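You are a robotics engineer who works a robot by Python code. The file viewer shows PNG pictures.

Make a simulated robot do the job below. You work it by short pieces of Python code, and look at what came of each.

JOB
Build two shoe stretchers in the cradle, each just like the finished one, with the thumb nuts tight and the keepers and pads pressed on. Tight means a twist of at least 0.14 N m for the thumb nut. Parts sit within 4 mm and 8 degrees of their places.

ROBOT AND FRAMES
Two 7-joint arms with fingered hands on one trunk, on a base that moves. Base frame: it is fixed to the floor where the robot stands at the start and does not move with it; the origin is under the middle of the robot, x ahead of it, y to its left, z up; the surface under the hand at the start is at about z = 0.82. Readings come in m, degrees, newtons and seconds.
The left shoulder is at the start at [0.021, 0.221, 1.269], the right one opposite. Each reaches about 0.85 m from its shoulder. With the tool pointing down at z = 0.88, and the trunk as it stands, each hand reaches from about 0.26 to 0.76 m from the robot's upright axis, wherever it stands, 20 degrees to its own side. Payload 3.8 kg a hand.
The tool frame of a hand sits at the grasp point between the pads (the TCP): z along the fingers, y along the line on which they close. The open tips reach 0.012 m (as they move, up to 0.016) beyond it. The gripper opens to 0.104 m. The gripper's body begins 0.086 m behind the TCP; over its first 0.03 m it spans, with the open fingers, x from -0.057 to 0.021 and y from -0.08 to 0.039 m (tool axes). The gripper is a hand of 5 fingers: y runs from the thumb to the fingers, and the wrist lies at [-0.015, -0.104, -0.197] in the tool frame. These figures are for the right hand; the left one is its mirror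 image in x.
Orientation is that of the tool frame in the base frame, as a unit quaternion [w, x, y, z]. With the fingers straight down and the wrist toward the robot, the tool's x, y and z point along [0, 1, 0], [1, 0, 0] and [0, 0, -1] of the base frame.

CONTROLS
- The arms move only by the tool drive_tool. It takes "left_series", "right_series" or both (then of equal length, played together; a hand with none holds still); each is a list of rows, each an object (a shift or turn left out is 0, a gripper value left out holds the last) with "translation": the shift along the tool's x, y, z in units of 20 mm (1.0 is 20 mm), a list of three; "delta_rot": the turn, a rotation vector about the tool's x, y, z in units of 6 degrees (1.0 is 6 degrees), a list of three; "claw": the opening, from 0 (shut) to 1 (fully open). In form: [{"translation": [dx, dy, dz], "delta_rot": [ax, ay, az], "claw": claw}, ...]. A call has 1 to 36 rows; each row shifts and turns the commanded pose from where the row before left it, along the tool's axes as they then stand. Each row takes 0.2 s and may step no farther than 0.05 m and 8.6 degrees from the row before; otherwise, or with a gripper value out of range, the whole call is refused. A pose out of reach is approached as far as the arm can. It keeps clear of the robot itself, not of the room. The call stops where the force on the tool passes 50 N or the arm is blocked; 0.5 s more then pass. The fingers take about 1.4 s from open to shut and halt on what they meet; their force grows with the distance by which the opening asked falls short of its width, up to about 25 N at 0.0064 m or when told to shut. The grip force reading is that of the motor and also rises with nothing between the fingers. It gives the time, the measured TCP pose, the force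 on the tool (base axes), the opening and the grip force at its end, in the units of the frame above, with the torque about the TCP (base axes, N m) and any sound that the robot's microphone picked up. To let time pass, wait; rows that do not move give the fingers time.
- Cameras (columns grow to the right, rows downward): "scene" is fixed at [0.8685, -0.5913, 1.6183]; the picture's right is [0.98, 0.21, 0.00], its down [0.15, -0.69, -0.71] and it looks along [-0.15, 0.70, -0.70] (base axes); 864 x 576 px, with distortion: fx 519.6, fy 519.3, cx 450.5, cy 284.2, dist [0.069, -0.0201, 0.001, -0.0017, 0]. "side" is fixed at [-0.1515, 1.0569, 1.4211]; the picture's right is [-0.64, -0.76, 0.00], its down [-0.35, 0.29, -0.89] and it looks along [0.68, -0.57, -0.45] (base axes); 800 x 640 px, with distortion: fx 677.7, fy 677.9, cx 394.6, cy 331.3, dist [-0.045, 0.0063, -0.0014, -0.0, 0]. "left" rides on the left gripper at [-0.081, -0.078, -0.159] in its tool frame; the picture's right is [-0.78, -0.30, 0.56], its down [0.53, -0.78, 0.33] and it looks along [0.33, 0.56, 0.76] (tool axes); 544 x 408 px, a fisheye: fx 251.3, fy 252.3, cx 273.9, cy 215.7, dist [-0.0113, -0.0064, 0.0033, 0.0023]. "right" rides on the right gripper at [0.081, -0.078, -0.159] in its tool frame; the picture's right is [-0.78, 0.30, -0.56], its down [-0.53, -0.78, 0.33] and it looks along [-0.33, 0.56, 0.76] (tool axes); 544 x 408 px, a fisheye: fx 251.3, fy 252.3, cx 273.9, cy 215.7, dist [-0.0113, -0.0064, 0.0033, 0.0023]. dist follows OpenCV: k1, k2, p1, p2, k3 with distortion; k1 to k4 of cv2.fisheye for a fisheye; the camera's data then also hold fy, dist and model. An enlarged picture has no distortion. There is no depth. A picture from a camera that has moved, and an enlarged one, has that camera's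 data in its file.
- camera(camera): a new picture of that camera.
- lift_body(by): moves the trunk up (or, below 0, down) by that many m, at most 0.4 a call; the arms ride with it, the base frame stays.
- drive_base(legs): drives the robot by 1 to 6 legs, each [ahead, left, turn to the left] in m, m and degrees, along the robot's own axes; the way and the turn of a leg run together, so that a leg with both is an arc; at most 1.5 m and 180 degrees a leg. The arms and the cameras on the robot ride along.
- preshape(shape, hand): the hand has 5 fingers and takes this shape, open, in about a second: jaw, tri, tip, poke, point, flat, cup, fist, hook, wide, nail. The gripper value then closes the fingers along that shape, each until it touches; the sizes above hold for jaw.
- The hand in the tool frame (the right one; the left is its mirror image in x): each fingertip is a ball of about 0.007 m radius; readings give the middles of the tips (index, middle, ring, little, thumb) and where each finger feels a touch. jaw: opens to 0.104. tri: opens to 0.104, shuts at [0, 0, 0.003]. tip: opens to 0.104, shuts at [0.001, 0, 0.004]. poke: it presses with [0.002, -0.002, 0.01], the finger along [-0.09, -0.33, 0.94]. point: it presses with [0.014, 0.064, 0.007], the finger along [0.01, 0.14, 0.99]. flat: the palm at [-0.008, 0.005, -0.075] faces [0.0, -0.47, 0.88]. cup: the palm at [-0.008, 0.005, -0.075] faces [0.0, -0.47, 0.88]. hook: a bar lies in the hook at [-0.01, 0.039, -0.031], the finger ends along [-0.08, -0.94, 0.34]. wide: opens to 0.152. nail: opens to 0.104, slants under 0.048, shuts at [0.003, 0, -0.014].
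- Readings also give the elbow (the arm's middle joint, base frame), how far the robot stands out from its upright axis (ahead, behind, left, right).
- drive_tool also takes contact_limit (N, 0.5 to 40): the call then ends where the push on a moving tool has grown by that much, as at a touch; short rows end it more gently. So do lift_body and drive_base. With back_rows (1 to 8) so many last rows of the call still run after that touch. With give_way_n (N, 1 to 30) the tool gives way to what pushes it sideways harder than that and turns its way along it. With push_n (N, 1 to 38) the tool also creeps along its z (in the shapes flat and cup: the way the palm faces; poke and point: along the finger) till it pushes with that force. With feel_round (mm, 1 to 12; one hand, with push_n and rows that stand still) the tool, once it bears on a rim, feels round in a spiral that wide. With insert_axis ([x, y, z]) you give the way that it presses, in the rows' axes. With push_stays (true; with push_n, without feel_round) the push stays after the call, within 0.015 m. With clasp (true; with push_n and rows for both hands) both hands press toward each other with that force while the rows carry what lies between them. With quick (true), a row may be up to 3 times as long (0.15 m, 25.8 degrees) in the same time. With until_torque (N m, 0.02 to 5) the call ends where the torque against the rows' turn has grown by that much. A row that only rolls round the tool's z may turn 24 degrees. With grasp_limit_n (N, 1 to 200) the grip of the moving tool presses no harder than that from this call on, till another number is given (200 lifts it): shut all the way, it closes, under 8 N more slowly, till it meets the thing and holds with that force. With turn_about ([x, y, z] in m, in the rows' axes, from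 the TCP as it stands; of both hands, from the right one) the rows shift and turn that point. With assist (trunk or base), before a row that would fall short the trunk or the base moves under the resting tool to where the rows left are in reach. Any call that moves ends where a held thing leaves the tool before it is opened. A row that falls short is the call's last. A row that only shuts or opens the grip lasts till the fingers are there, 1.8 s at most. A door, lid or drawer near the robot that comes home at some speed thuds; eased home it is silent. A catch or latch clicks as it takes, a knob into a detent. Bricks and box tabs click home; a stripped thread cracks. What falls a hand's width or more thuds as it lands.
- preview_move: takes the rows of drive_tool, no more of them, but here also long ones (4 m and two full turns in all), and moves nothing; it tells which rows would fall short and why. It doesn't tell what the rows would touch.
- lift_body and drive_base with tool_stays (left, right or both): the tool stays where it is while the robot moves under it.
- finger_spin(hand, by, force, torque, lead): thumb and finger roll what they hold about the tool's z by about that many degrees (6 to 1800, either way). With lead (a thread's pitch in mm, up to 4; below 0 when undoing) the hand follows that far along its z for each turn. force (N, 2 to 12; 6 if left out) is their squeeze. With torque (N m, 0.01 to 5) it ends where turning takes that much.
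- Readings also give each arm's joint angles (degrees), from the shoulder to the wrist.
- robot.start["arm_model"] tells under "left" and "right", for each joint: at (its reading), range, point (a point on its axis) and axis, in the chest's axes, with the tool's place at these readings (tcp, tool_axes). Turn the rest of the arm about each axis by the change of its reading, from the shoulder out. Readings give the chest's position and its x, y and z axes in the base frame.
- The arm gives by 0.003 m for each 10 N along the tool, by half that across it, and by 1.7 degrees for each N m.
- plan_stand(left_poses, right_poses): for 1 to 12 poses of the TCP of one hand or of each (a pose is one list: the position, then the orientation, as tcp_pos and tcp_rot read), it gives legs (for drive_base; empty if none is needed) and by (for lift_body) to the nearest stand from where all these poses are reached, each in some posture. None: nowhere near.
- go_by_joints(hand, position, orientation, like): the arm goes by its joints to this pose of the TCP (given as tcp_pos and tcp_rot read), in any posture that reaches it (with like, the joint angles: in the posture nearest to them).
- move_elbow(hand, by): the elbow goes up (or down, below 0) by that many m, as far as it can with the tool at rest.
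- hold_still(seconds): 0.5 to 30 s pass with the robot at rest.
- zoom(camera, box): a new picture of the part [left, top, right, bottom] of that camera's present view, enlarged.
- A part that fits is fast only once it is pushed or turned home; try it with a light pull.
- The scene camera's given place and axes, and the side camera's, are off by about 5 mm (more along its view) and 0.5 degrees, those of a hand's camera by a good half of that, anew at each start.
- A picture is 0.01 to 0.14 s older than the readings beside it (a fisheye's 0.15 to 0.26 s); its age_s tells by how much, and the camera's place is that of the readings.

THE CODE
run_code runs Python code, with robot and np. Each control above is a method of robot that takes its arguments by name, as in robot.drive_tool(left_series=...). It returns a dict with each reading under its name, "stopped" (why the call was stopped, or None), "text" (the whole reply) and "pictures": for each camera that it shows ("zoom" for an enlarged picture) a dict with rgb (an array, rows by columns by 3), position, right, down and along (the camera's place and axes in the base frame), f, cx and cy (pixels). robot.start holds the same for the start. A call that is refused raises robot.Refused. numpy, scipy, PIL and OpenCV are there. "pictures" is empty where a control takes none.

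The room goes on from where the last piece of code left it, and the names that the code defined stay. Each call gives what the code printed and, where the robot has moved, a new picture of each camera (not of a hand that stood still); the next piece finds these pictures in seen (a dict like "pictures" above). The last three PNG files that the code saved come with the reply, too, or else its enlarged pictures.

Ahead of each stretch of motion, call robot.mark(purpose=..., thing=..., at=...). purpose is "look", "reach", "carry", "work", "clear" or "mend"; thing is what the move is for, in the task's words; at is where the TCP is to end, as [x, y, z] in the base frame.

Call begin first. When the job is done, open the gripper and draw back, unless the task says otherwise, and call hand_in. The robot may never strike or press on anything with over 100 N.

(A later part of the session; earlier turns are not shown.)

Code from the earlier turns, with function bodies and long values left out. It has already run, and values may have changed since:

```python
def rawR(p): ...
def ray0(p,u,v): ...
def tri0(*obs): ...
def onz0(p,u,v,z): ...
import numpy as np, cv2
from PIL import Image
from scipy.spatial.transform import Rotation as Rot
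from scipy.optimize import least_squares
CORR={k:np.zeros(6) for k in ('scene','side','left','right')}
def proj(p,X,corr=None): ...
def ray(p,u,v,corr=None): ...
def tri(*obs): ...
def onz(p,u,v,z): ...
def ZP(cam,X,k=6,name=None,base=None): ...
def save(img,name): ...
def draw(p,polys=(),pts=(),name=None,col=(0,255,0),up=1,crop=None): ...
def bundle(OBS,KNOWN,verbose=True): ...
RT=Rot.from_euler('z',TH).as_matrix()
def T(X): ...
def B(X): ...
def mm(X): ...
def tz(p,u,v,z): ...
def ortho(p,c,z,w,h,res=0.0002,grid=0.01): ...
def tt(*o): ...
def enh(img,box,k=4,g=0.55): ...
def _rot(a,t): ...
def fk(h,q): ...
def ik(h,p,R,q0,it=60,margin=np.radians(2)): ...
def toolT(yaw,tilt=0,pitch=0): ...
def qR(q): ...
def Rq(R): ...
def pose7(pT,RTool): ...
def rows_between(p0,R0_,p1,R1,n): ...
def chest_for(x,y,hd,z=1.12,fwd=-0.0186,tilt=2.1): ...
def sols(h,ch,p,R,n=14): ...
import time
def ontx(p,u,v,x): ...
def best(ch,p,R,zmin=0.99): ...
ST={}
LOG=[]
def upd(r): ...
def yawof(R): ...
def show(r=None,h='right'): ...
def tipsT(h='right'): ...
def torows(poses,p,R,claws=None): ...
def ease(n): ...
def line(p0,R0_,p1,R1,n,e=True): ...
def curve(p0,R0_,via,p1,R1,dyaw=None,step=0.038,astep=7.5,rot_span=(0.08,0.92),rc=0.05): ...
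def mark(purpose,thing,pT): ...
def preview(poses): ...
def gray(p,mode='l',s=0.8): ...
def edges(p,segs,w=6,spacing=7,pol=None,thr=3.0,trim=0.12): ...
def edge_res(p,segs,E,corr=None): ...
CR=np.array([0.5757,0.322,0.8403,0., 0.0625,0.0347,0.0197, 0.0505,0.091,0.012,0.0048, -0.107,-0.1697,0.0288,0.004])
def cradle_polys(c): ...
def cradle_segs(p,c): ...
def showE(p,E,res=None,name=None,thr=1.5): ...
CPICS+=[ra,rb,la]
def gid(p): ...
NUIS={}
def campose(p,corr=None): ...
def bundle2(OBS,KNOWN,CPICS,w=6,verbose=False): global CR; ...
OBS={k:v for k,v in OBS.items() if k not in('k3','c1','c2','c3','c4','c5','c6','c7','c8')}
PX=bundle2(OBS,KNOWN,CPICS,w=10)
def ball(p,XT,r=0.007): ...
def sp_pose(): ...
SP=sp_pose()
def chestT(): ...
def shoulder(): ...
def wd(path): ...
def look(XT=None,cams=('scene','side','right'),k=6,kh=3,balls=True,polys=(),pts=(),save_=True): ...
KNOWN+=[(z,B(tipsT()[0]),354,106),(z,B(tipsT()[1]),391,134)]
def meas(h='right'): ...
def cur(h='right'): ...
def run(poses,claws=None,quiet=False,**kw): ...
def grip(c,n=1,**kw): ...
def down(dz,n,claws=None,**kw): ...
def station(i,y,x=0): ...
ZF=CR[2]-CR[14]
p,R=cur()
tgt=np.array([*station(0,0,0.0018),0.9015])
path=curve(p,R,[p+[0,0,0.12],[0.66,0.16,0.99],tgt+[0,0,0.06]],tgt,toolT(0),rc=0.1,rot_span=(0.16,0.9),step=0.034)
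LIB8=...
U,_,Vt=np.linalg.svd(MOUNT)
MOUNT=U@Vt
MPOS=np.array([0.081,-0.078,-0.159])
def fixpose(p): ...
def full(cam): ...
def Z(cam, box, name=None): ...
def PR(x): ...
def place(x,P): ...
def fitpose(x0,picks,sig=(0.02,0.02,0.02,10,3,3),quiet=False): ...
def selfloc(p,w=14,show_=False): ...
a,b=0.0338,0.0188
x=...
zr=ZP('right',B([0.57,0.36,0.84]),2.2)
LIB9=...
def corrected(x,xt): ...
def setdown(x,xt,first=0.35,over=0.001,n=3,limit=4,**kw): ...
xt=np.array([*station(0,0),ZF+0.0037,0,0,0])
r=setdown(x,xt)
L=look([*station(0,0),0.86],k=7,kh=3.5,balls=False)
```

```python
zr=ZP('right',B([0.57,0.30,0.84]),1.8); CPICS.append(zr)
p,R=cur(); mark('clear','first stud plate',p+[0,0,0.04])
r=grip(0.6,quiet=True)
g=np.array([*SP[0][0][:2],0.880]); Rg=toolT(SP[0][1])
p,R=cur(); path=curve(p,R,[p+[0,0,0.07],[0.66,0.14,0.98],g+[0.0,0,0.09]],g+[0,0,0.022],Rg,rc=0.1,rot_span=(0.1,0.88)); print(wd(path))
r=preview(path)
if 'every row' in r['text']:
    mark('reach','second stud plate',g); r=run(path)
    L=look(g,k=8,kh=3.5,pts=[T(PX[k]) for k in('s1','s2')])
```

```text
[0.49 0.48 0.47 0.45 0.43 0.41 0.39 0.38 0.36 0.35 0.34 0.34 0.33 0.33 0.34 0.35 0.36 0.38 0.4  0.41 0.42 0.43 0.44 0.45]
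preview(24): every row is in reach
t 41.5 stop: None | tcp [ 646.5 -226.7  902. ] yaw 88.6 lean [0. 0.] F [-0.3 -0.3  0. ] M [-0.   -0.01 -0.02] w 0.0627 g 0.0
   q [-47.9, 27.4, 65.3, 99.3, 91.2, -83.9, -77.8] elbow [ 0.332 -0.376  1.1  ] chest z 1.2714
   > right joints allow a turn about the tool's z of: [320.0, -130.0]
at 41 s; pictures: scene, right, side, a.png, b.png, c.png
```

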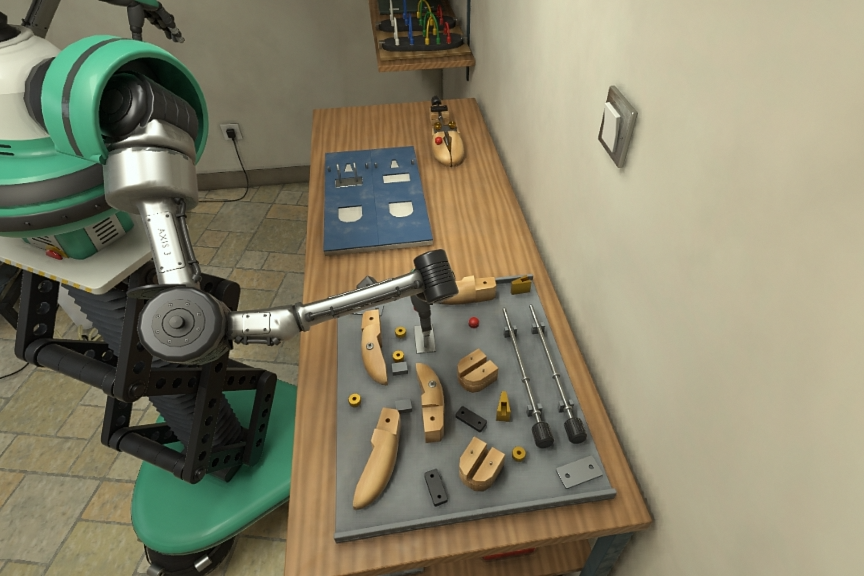

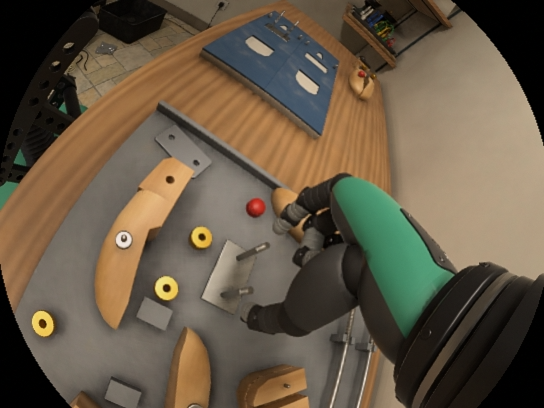

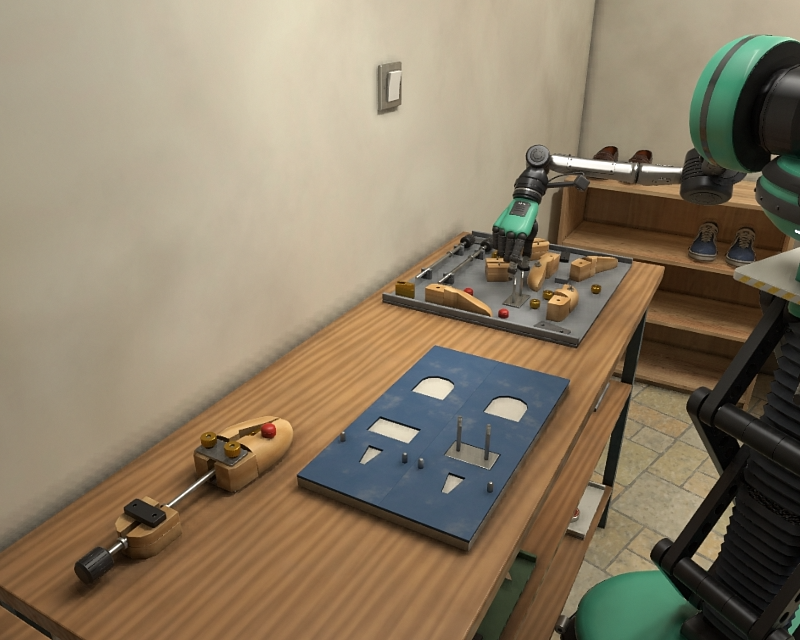

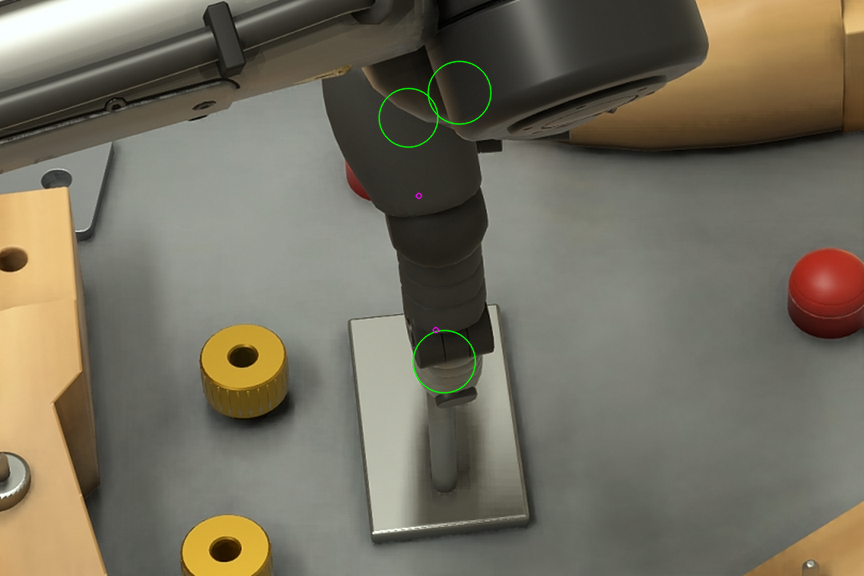

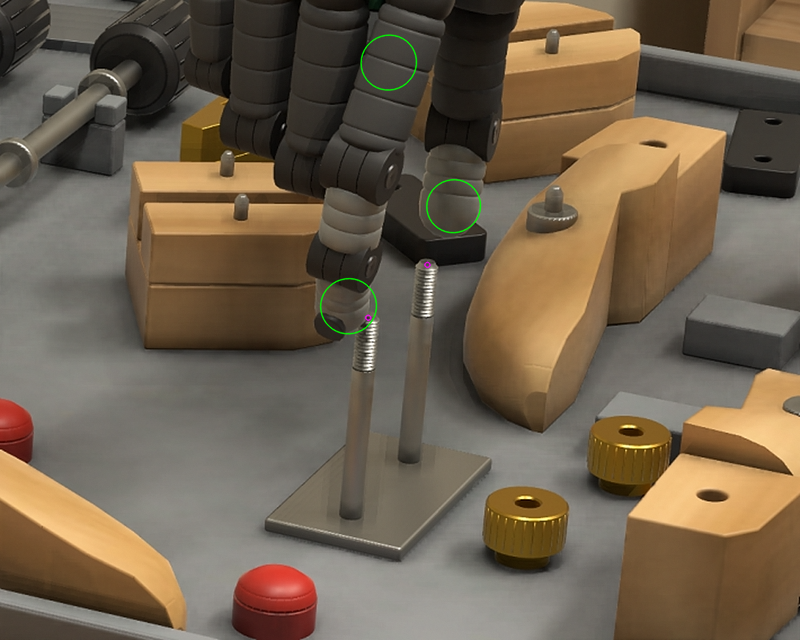

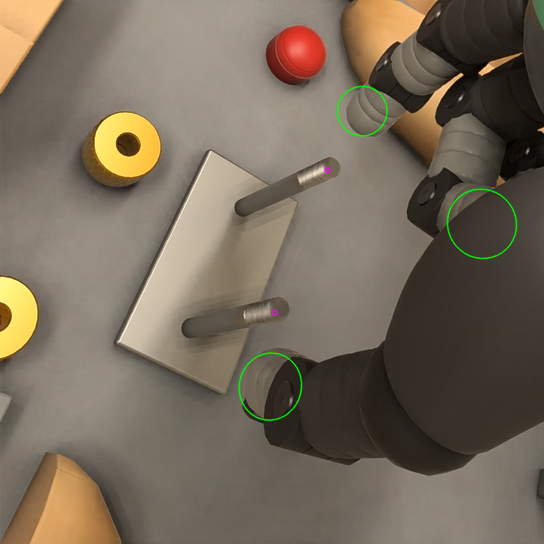

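```python
zr=L['right']; OBS['s1'].append((zr,333,168)); OBS['s2'].append((zr,280,308)); OBS['n1'].append((zr,128,144)); KNOWN.append((zr,B(tipsT()[0]),368,111))
CPICS.append(ZP('right',B([0.575,0.27,0.84]),5))
d1=ZP('side',B([0.79,-0.17,0.85]),6,'a.png'); d2=ZP('scene',B([0.79,-0.17,0.85]),6,'b.png')
```

```text
at 41 s; pictures: a.png, b.png
```

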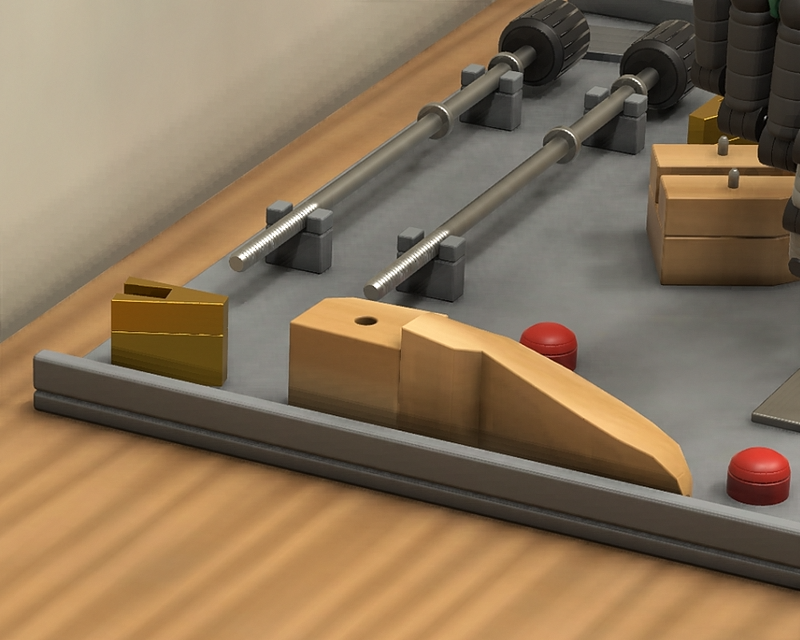

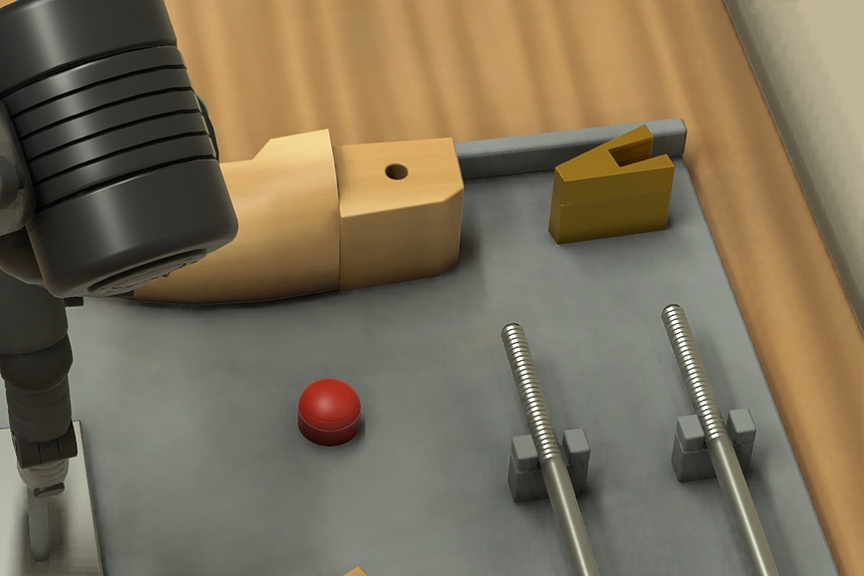

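```python
print('D hole',tt((d2,397,171),(d1,366,321)),'rear inner',tt((d2,452,138),(d1,289,320)),'step',tt((d2,328,129),(d1,401,326)))
p0=np.array([0.698,-0.2192,0.8806]); tgt=np.array([*station(0,0,0.0018),0.9015])
pa=curve(p0,toolT(94),[p0+[0,0,0.12],[0.66,0.16,0.99],tgt+[0,0,0.06]],tgt,toolT(0),rc=0.1,rot_span=(0.16,0.9),step=0.034)
for a,b in pa[:10]: print(mm(a-p0),round(yawof(b),1))
for l in LOG: print(l['clock'],l.get('stopped'),[x for x in l['text'].split('\n') if 'sound' in x or 'heard' in x])
```

```text
D hole (array([ 784.7, -129.1,  865.8]), [0.11, 0.11]) rear inner (array([ 807.4, -116. ,  866. ]), [0.46, 0.46]) step (array([ 763.8, -113.1,  874.2]), [0.28, 0.28])
[ 0.   0.  13.1] 94.0
[ 0.   0.  29.1] 94.0
[ 0.   0.  47.6] 94.0
[-0.3  2.6 68.4] 94.0
[-1.2 12.3 89.1] 94.0
[ -3.1  31.3 105.1] 93.8
[ -5.6  56.4 113.9] 89.1
[ -8.5  84.4 117.1] 84.1
[-11.4 113.9 116.8] 78.9
[-14.5 144.4 116. ] 73.5
0.0 None []
5.2 None []
6.1 None []
11.4 None []
12.4 None []
13.9 None []
15.0 None []
16.4 None []
17.3 None []
25.2 None []
27.0 None []
33.1 None []
34.3 None []
36.0 None []
41.5 None []
at 41 s; pictures: none, as the robot has not moved
```

```python
p,R=cur(); r=run(line(p,R,g,Rg,3),quiet=True)
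r=grip(0,grasp_limit_n=12); print(mm(ST['right_fingertips']))
ok=ST['right_grasp_force']>8 and 0.037<ST['right_gripper_width']<0.048
if ok:
    p,R=cur(); off=(np.array(ST['right_fingertips'])[0,1]+np.array(ST['right_fingertips'])[4,1])/2
    tgt=np.array([*station(1,0,-off),0.9015])
    path=curve(p,R,[p+[0,0,0.12],[0.68,0.14,0.99],tgt+[0,0,0.06]],tgt,toolT(0),rc=0.08,rot_span=(0.16,0.9),step=0.034)
    r=preview(path)
    if 'every row' in r['text']:
        mark('carry','second stud plate',tgt-[0,0,0.0125]); r=run(path)
        L=look(tgt-[0,0,0.035],k=7,kh=3.5,balls=False)
```

```text
t 43.8 stop: None | tcp [ 646.6 -226.2  879.2] yaw 88.6 lean [0. 0.] F [-0.1  1.3 -0.4] M [ 0.02  0.02 -0.04] w 0.0424 g 12.1
   q [-46.7, 27.0, 62.9, 97.0, 90.0, -82.3, -80.0] elbow [ 0.333 -0.372  1.091] chest z 1.2714
   > right_mean force: [-0.07, -0.06, 0.1]
   > right_touch: [[0.0022, 0.0219, 0.0042], -, -, -, [0.0019, -0.0249, 0.0029]]
   > right joints allow a turn about the tool's z of: [320.0, -130.0]
[[ -0.3  26.1   3.8]
 [ -8.3  -4.3 -50.3]
 [-23.9  -7.1 -57.5]
 [-36.5  -8.6 -63.3]
 [  0.2 -30.5   2.8]]
preview(26): every row is in reach
t 44.5 stop: stopped in row 2 (right hand): the held thing left the tool; the commanded pose is now the measured one | tcp [ 647.5 -226.   878.6] yaw 88.6 lean [0. 0.] F [ 1.   0.1 -0.2] M [ 0.02 -0.03  0.  ] w 0.0159 g 11.8
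   q [-46.5, 27.0, 63.0, 97.0, 90.0, -82.4, -80.0] elbow [ 0.333 -0.371  1.093] chest z 1.2714
   > right joints allow a turn about the tool's z of: [320.0, -130.0]
   > stopped in row 2 (right hand): the held thing left the tool; the commanded pose is now the measured one
at 45 s; pictures: scene, right, side, a.png, b.png, c.png
```

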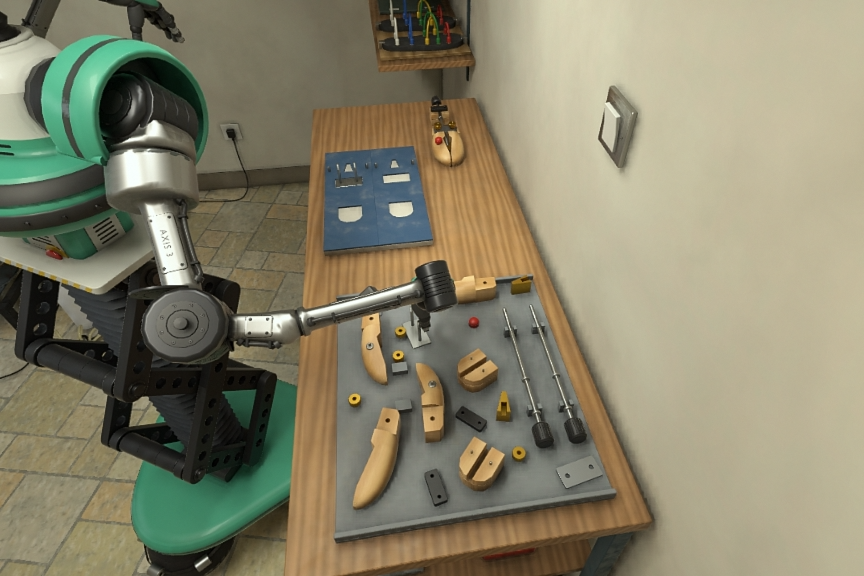

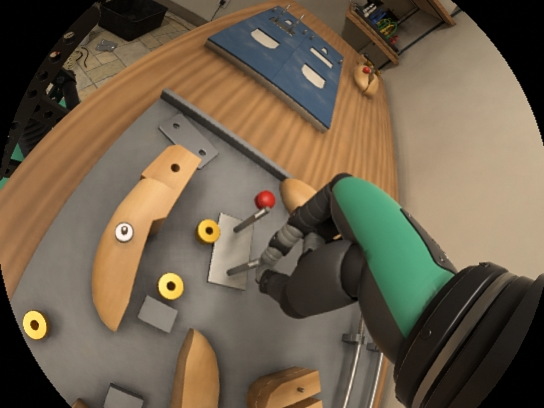

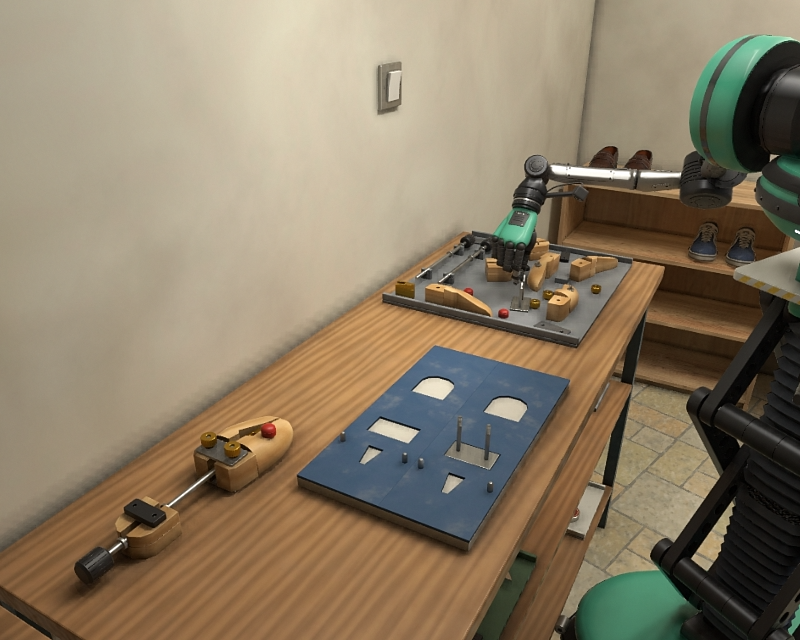

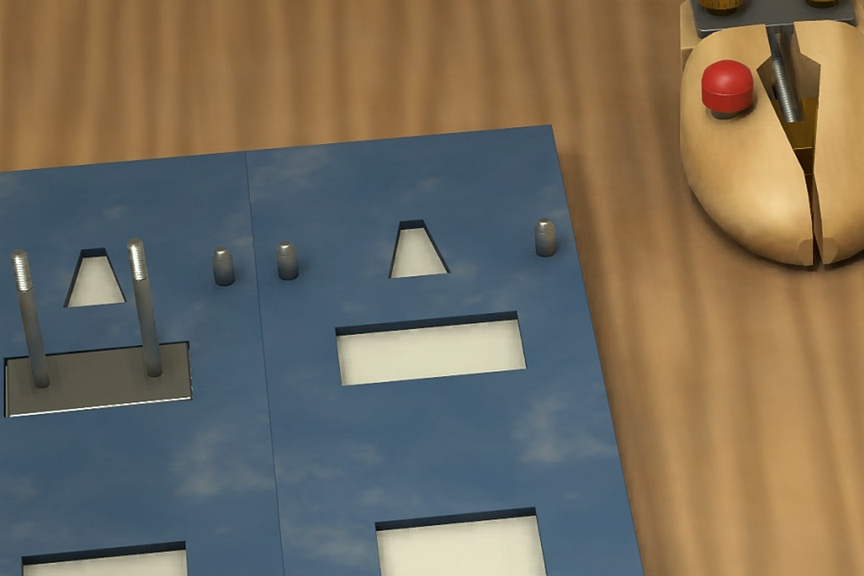

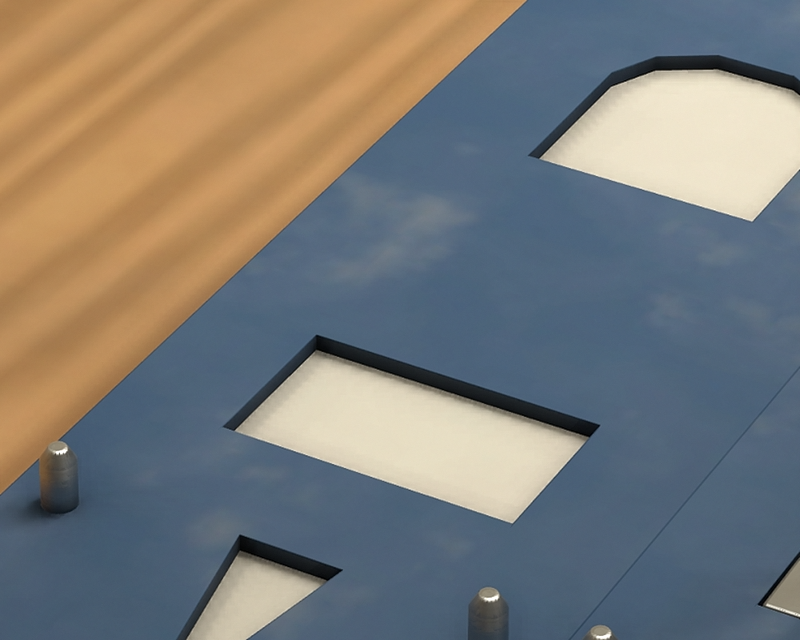

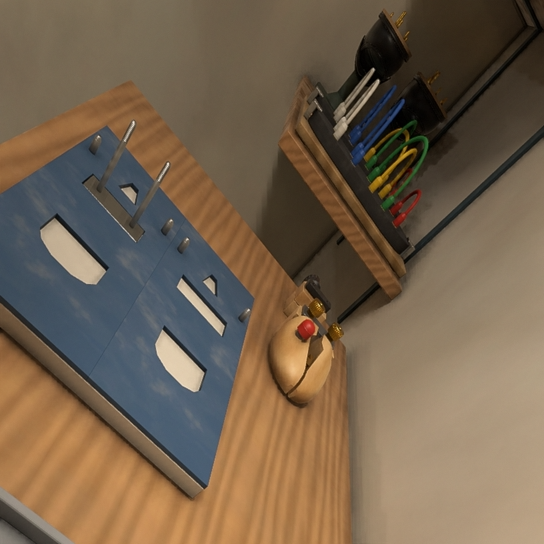

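```python
print(mm(ST['right_fingertips']))
L=look([0.635,-0.215,0.85],k=8,kh=3.5)
```

```text
[[  2.4   4.1   0.9]
 [ -7.1  -4.1 -57.3]
 [-25.4  -7.4 -63.3]
 [-36.5  -7.7 -68.7]
 [  2.3  -7.    0.3]]
at 45 s; pictures: a.png, b.png, c.png
```

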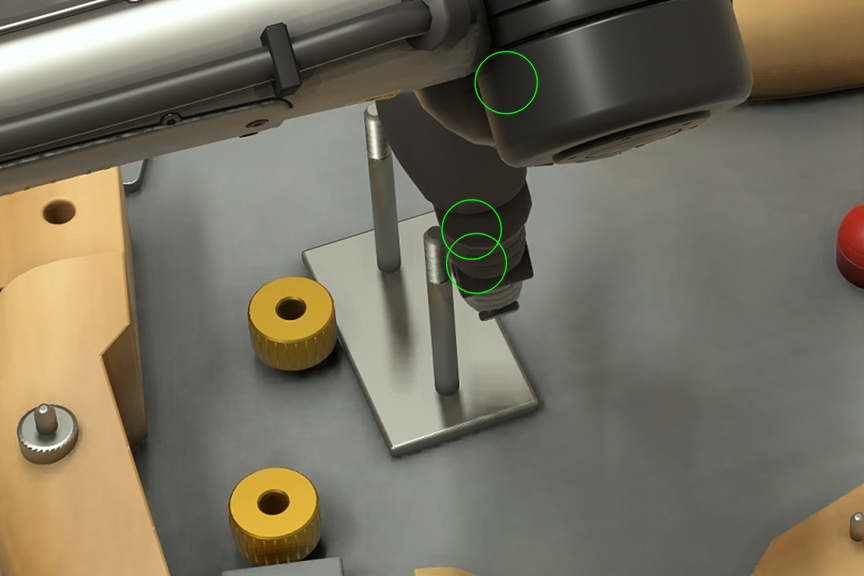

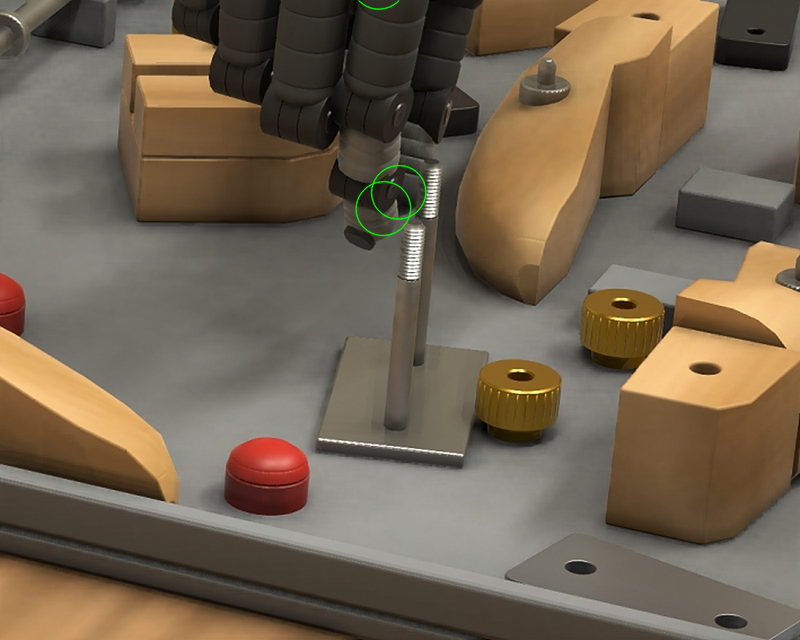

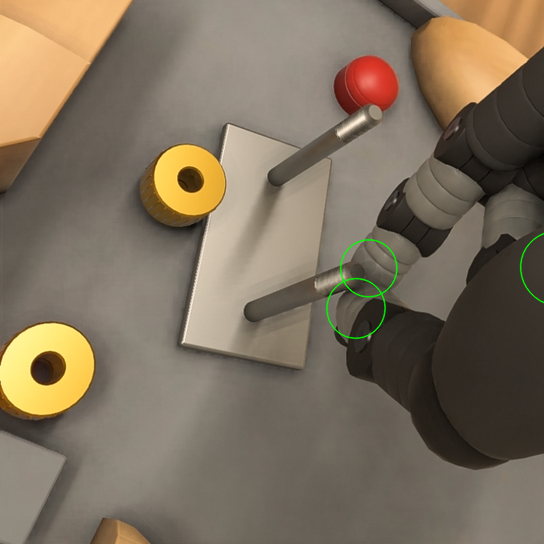

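```python
src=open('lib6.py').read().replace("for g in G: r+=list(C[g][:3]/np.radians(0.1))+list(C[g][3:]/0.0008)","for g in G: r+=list(C[g][:3]/np.radians(0.1))+list(C[g][3:]/(0.0005 if g in FIXED else 0.0012))").replace("    nG=len(G)\n","    nG=len(G); FIXED={gid(p) for p in allp if 'raw_position' in p}\n")
open('lib6.py','w').write(src); exec(src)
t0=time.time(); PX=bundle2(OBS,KNOWN,CPICS,w=10); print(time.time()-t0)
for n in PX: print(n,mm(T(PX[n])),end='; ')
a,b=0.0338,0.0188
x=fitpose([0.63,-0.214,0.8318,105,0,0],[(L['scene'],[a,b,0],302,251),(L['scene'],[-a,b,0],393,449),(L['scene'],[-a,-b,0],539,401),
 (L['side'],[a,b,0],463,457),(L['side'],[a,-b,0],317,440),(L['side'],[-a,-b,0],347,336),(L['side'],[-a,b,0],489,351),(L['scene'],[0.021,0,0],388,266),(L['scene'],[-0.021,0,0],447,389)],sig=(.02,.02,.0003,10,.1,.1))
print('nut1',tt((L['scene'],291,308),(L['side'],520,375)))
```

```text
scene [-0.4764 -0.1231  0.2817] [ 2.0188  0.3773 -6.4261]
side [-0.0323 -0.139  -0.1941] [-1.1262  0.1416  0.7859]
left [-0.1706 -0.0707  0.2954] [-1.2416  2.1331 -1.2422]
right [0.1852 0.146  0.0993] [ 0.8455 -1.5095  0.7402]
  left [0.   0.02 0.04] [1.2 0.1 0.2]
  left [-0.   -0.   -0.04] [-1.1  0.1 -0.1]
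  right [-0.05 -0.    0.06] [0.8 0.9 2. ]
  right [0.02 0.05 0.  ] [ 0.6 -0.1 -1.2]
  right [-0.02 -0.    0.01] [-0.6  0.3 -0.8]
  right [0.02 0.02 0.01] [ 0.6 -0.7 -0.1]
  right [-0.01 -0.05 -0.05] [-0.6  0.6  0.2]
  right [-0.01  0.01 -0.  ] [-1.7  0.7 -0.4]
  right [ 0.07  0.02 -0.01] [ 0.7 -2.5  0.6]
cradle [ 575.6  322.6  840.    -0.6   62.6   34.8   19.7   50.6   90.7   12.1    4.5 -107.5 -169.9   28.8    3.7]
[0.11, 0.07, 0.1, 0.06, 0.13, 0.1, 0.18, 0.19, 0.21, 0.28, 0.1, 0.08, 0.45, 0.58, 0.2]
sd [0.6 0.8 0.6 1.4]
28.272400379180908
cNL [450.7  56.2 840. ]; cNR [700.   55.8 840. ]; cFL [450.4 476.3 840. ]; cFR [700.3 476.6 839.6]; hA [ 548.6 -190.   865.8]; hB [ 636.4 -423.3  866. ]; hC [ 564.3 -414.7  865.9]; hD [ 799.8 -155.   865.9]; n1 [ 600.9 -210.7  844.1]; n2 [ 591.8 -268.5  844.1]; n4 [ 765.3 -491.4  844. ]; p1 [ 518.5 -124.2  832.1]; p2 [ 559.  -134.3  832.1]; k1 [ 690.1 -403.1  837. ]; k2 [ 714.7 -426.8  837.1]; k4 [ 631.1 -537.1  837. ]; s1 [ 646.8 -205.9  888.3]; s2 [ 645.6 -247.9  888.4]; s3 [ 697.  -207.7  888.3]; s4 [ 700.6 -249.7  888.2]; pose [ 631.5 -211.   831.6] [103.56   0.01   0.05] res [-1.2  0.6 -1.   0.9 -0.2  0.9  0.8 -0.8 -0.8 -0.6 -0.5  0.  -0.6  0.6  1.1 -0.6  0.3 -1.7]
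nut1 (array([ 601.2, -210.9,  844. ]), [0.03, 0.03])
at 45 s; pictures: none, as the robot has not moved
```

```python
g=np.array([0.6315,-0.2110,0.880]); Rg=toolT(103.56)
mark('mend','second stud plate',g)
p,R=cur(); p1=p+[0.002,0,0]
r=run([(p1,R)]*5+line(p1,R,g,Rg,4),claws=[0.72]*5+[0.72,0.7,0.62,0.56]); print(mm(ST['right_fingertips']))
st=place(x,[[0.021,0,0.0567],[-0.021,0,0.0567]])
L=look(g,k=12,kh=5,pts=st,polys=[[s,s-[0,0,0.05]] for s in st])
```

```text
t 47.4 stop: None | tcp [ 631.2 -211.7  880.7] yaw 103.5 lean [ 0.1 -0.1] F [ 0.2  1.6 -0.3] M [-0.02 -0.02 -0.02] w 0.0607 g 2.6
   q [-47.0, 29.9, 60.3, 97.5, 91.9, -88.1, -89.3] elbow [ 0.346 -0.375  1.101] chest z 1.2714
   > right joints allow a turn about the tool's z of: [130.0, -120.0]
[[ -0.5  35.    4.2]
 [ -8.8  -4.1 -47.1]
 [-24.6  -6.1 -54.9]
 [-37.7  -7.9 -62. ]
 [ -0.1 -37.7   2.7]]
at 47 s; pictures: scene, right, side, a.png, b.png, c.png
```

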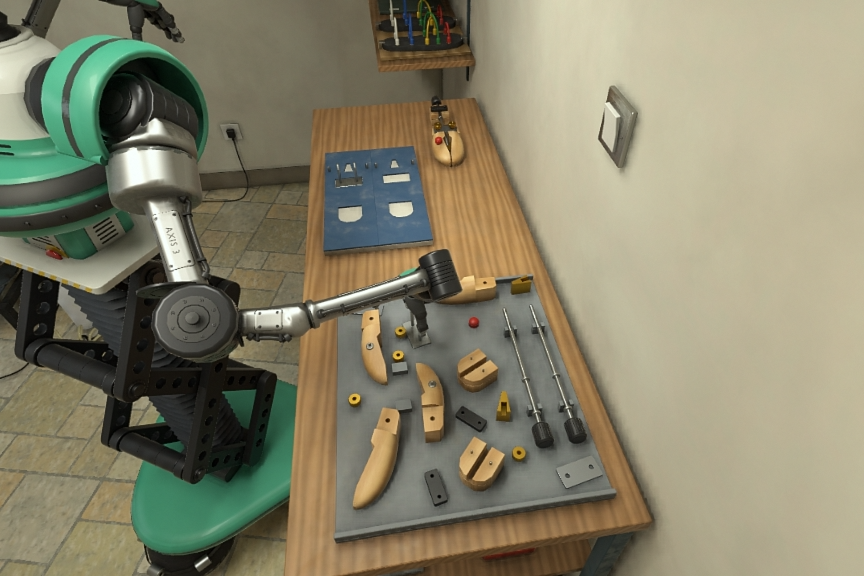

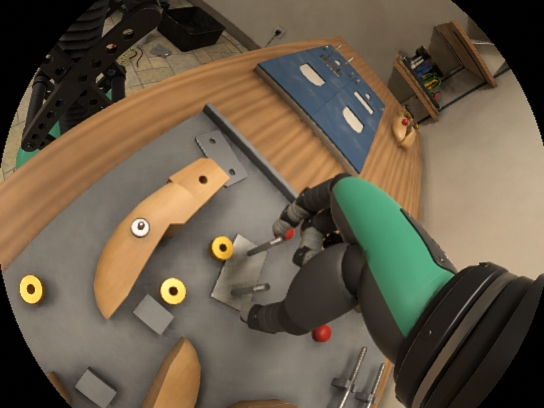

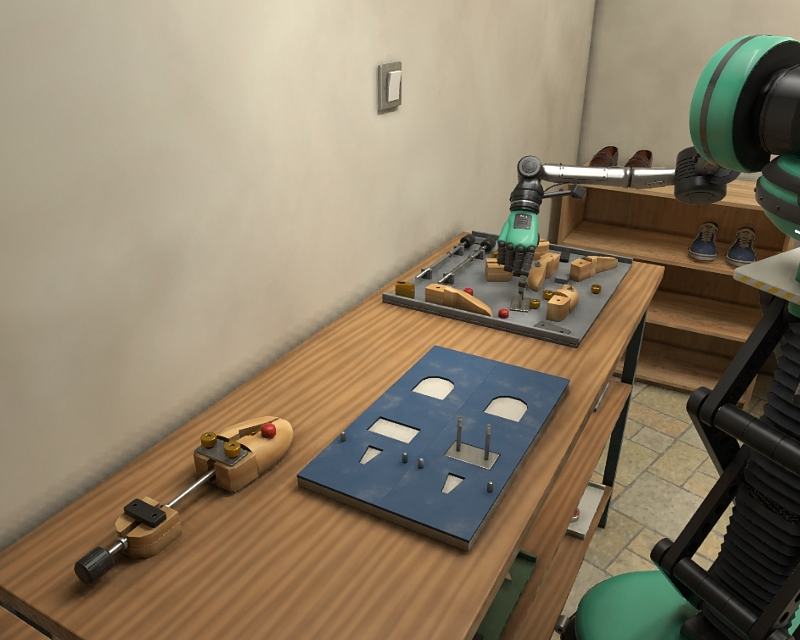

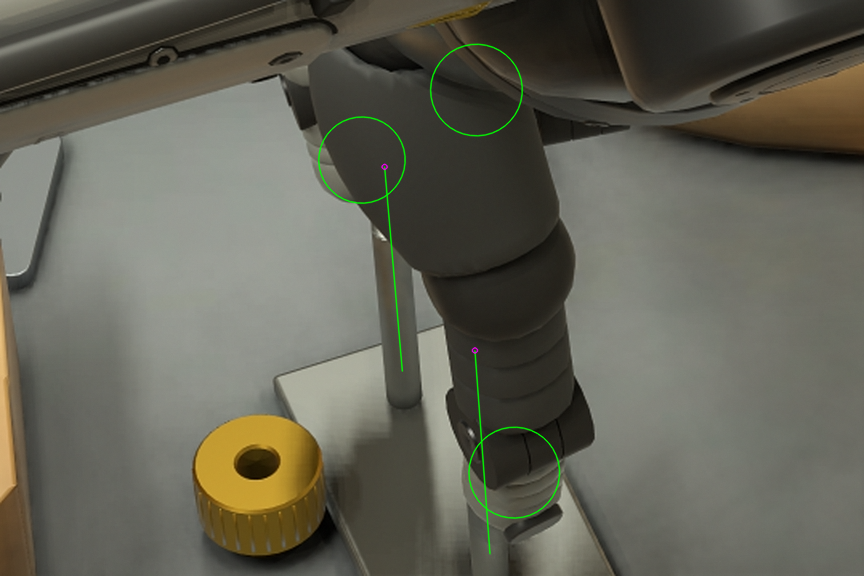

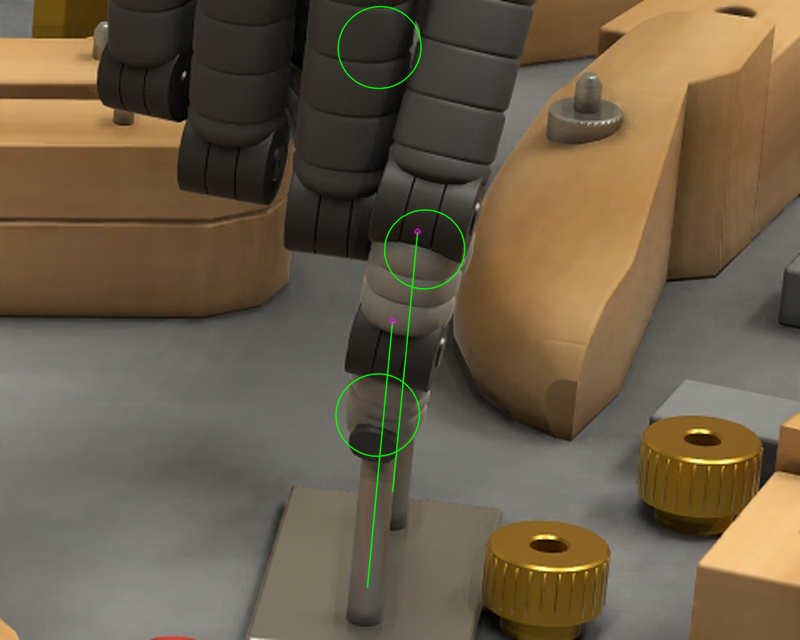

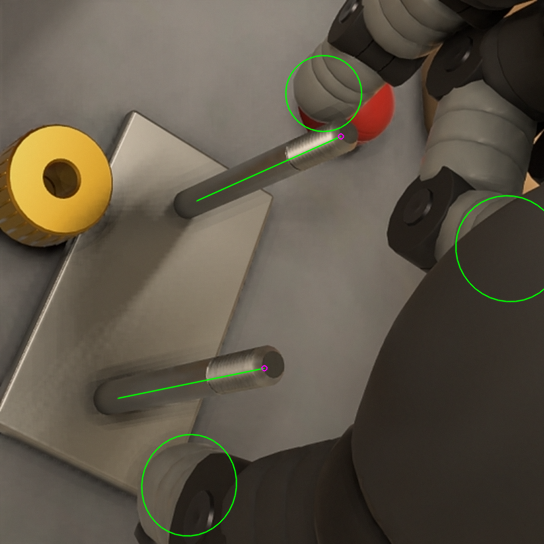

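```python
def intool(p,u,v,zt):
    c=CORR['right']; o=MPOS+MOUNT@c[3:]; Rm=MOUNT@Rot.from_rotvec(c[:3]).as_matrix()
    d=Rm@np.array([(u-p['cx'])/p['f'],(v-p['cy'])/p['f'],1.]); return o+d*(zt-o[2])/d[2]
zh=[p for p in CPICS if p['cam']=='right'][-3]; print(zh['f'])
save(cv2.resize(zh['rgb'][280:460,290:470],None,fx=4,fy=4,interpolation=cv2.INTER_CUBIC),'a.png')
print('held  ',mm(intool(zh,406,325,-0.008)),mm(intool(zh,377,407,-0.008)),mm(intool(zh,355,349,0.0487)),mm(intool(zh,326,417,0.0487)))
zf=OBS['s1'][-1][0]
print('failed',mm(intool(zf,333,168,0.0137)),mm(intool(zf,280,308,0.0137)),mm(intool(zf,245,207,0.0704)),mm(intool(zf,193,327,0.0704)))
zn=L['right']
print('now   ',mm(intool(zn,346,137,-0.008)),mm(intool(zn,273,364,-0.008)),mm(intool(zn,188,205,0.0487)),mm(intool(zn,111,399,0.0487)))
```

```text
408.5
held   [ 2.4 17.7 -8. ] [  2.9 -23.6  -8. ] [-0.3 20.  48.7] [  0.4 -21.8  48.7]
failed [-0.6 21.6 13.7] [  0.  -20.4  13.7] [-1.1 22.6 70.4] [ -0.8 -20.1  70.4]
now    [-1.4 21.8 -8. ] [ -1.6 -19.4  -8. ] [-1.7 22.9 48.7] [ -1.9 -19.3  48.7]
at 47 s; pictures: a.png
```

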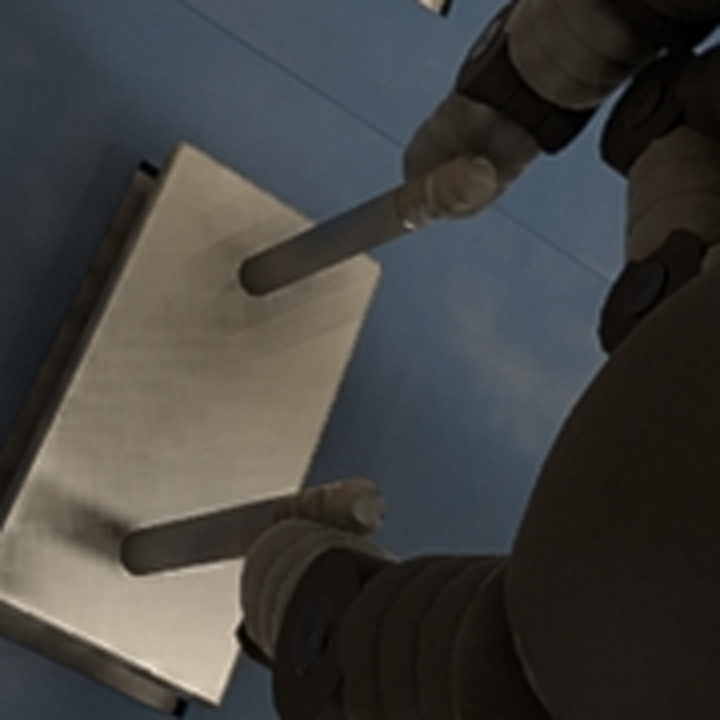

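```python
p,R=cur(); p1=p+R@[-0.0015,0.0025,0]
r=run([(p1,R)],quiet=True)
r=grip(0,grasp_limit_n=6); print(mm(ST['right_fingertips']))
zn=ZP('right',B(p1),5,'a.png'); z=ZP('side',B(p1),12,'b.png')
```

```text
t 49.4 stop: None | tcp [ 631.8 -208.8  881.1] yaw 103.5 lean [ 0.  -0.1] F [0.4 0.6 0.5] M [0.02 0.02 0.01] w 0.0424 g 5.5
   q [-46.8, 30.0, 60.0, 97.6, 91.7, -87.9, -88.9] elbow [ 0.348 -0.372  1.1  ] chest z 1.2714
   > right_mean force: [0.32, 0.23, -0.14]
   > right_touch: [[0.0015, 0.0223, 0.004], -, -, -, [0.0006, -0.0257, 0.0029]]
   > right joints allow a turn about the tool's z of: [130.0, -120.0]
[[ -0.5  27.3   3.8]
 [ -9.2  -4.5 -51.7]
 [-24.2  -7.3 -59.8]
 [-36.7  -8.4 -64.9]
 [  0.8 -30.4   3. ]]
at 49 s; pictures: scene, right, side, a.png, b.png
```

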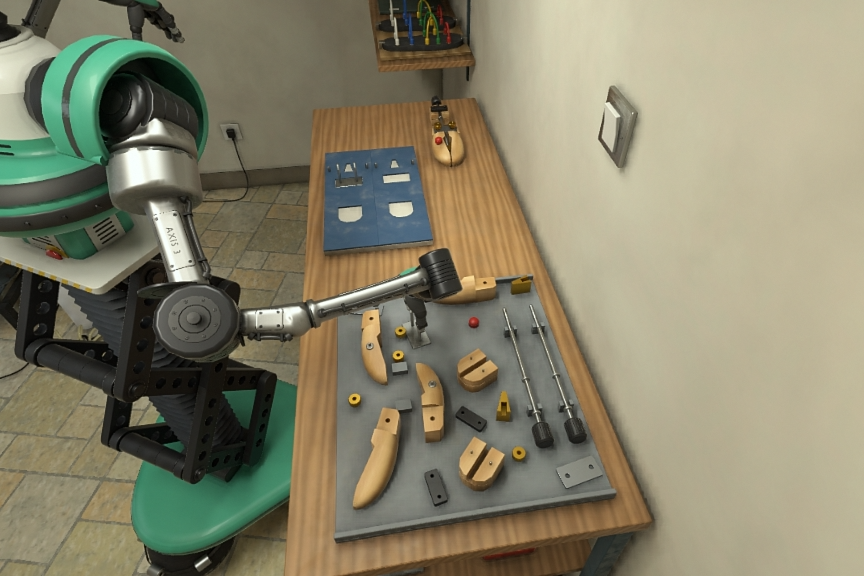

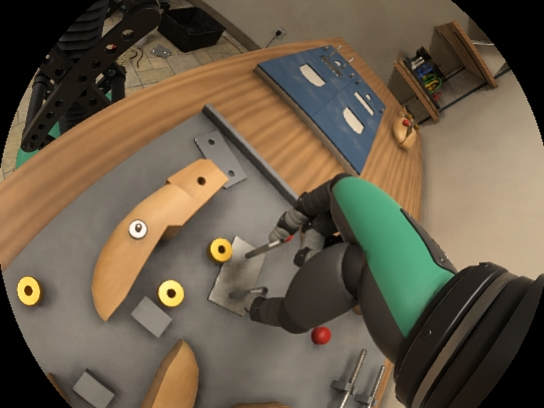

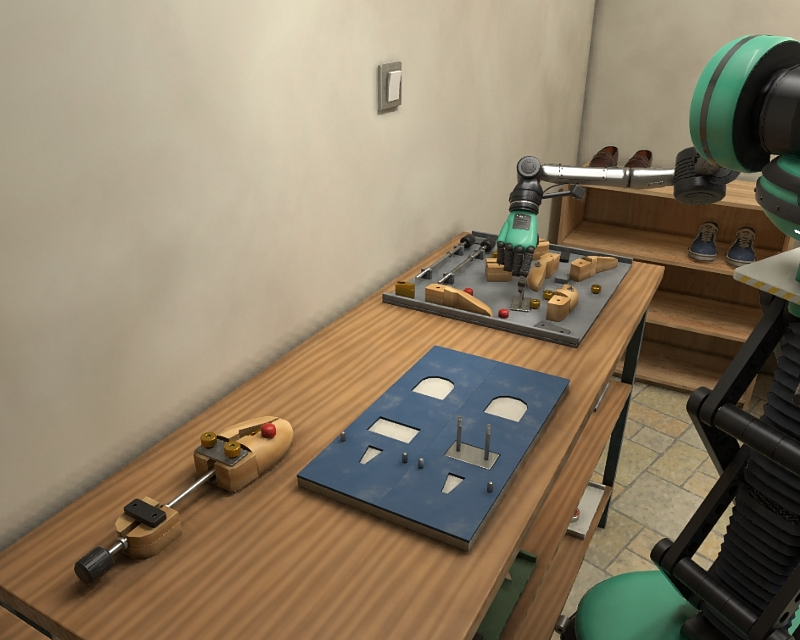

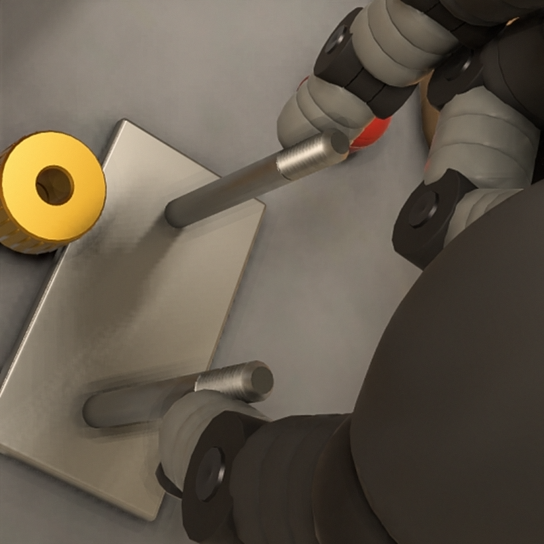

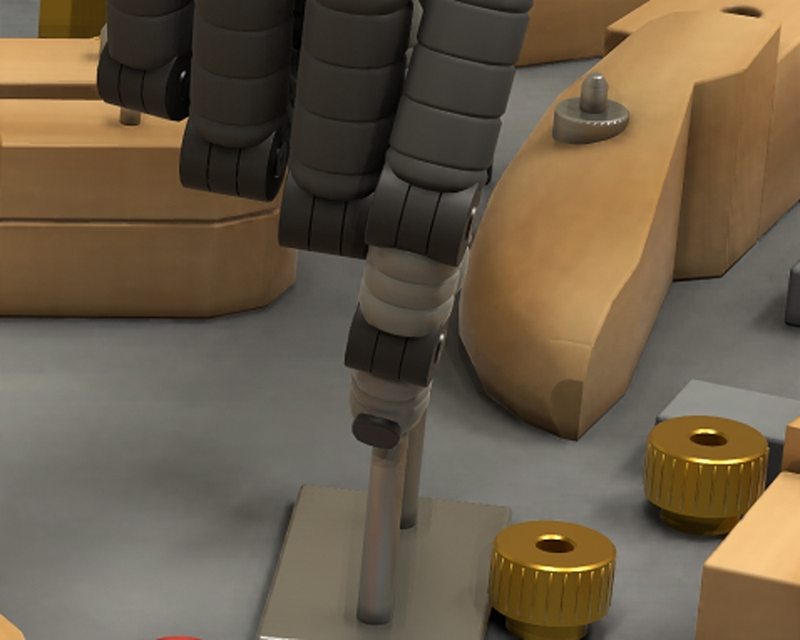

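```python
print(mm(intool(zn,339,141,-0.008)),mm(intool(zn,262,380,-0.008)))
def touches():
    return [np.array(t) if not isinstance(t,str) and t is not None else None for t in ST.get('right_touch',[None]*5)]
def upd(r):
    ST.pop('right_touch',None)
    for k,v in r.items():
        if k not in('pictures',): ST[k]=v
    LOG.append({k:v for k,v in r.items() if k!='pictures'}); return r
print(ST['right_touch'])
p,R=cur(); tgt=np.array([*station(1,0,0.0017),0.9015])
mark('carry','second stud plate',tgt-[0,0,0.0125])
r=run([(p+R@[-0.0025,0,0],R),(p+R@[-0.005,0,-0.002],R),(p+R@[-0.006,0,-0.008],R),(p+R@[-0.006,0,-0.018],R)])
tc_=ST.get('right_touch'); ok=not r['stopped'] and tc_ is not None and max(abs(tc_[0][0]),abs(tc_[4][0]))<0.0018
print(ok)
if ok:
    p,R=cur()
    path=curve(p,R,[p+[0,0,0.10],[0.68,0.14,0.99],tgt+[0,0,0.06]],tgt,toolT(0),rc=0.08,rot_span=(0.14,0.9),step=0.03)
    r=preview(path)
    if 'every row' in r['text']:
        r=run(path); L=look(tgt-[0,0,0.035],k=7,kh=3.5,balls=False)
```

```text
[-0.5 19.9 -8. ] [ -0.8 -22.6  -8. ]
[[0.0015, 0.0223, 0.004], None, None, None, [0.0006, -0.0257, 0.0029]]
t 50.6 stop: None | tcp [ 637.5 -207.5  899. ] yaw 103.5 lean [ 0.1 -0.2] F [ 0.5 -0.9 -1.1] M [-0.02 -0.02  0.  ] w 0.042 g 6.0
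   q [-47.0, 31.3, 61.9, 98.5, 92.7, -89.4, -87.0] elbow [ 0.354 -0.374  1.104] chest z 1.2714
   > right_touch: [[0.0008, 0.0226, 0.0042], -, -, -, [0.0, -0.0253, 0.0037]]
   > right joints allow a turn about the tool's z of: [340.0, -120.0]
True
preview(28): every row is in reach
t 56.8 stop: None | tcp [639.5 323.3 901.7] yaw 0.1 lean [ 0.2 -0.1] F [ 0.1  0.7 -0.3] M [-0.   -0.01 -0.01] w 0.0414 g 5.7
   q [44.1, 22.6, -38.2, 72.7, 3.5, -92.4, 80.6] elbow [ 0.481 -0.017  1.079] chest z 1.271
   > right_touch: [[0.0023, 0.022, 0.0035], -, -, -, [0.0022, -0.0255, 0.003]]
   > right joints allow a turn about the tool's z of: [50.0, -140.0]
at 57 s; pictures: scene, right, side, a.png, b.png, c.png
```

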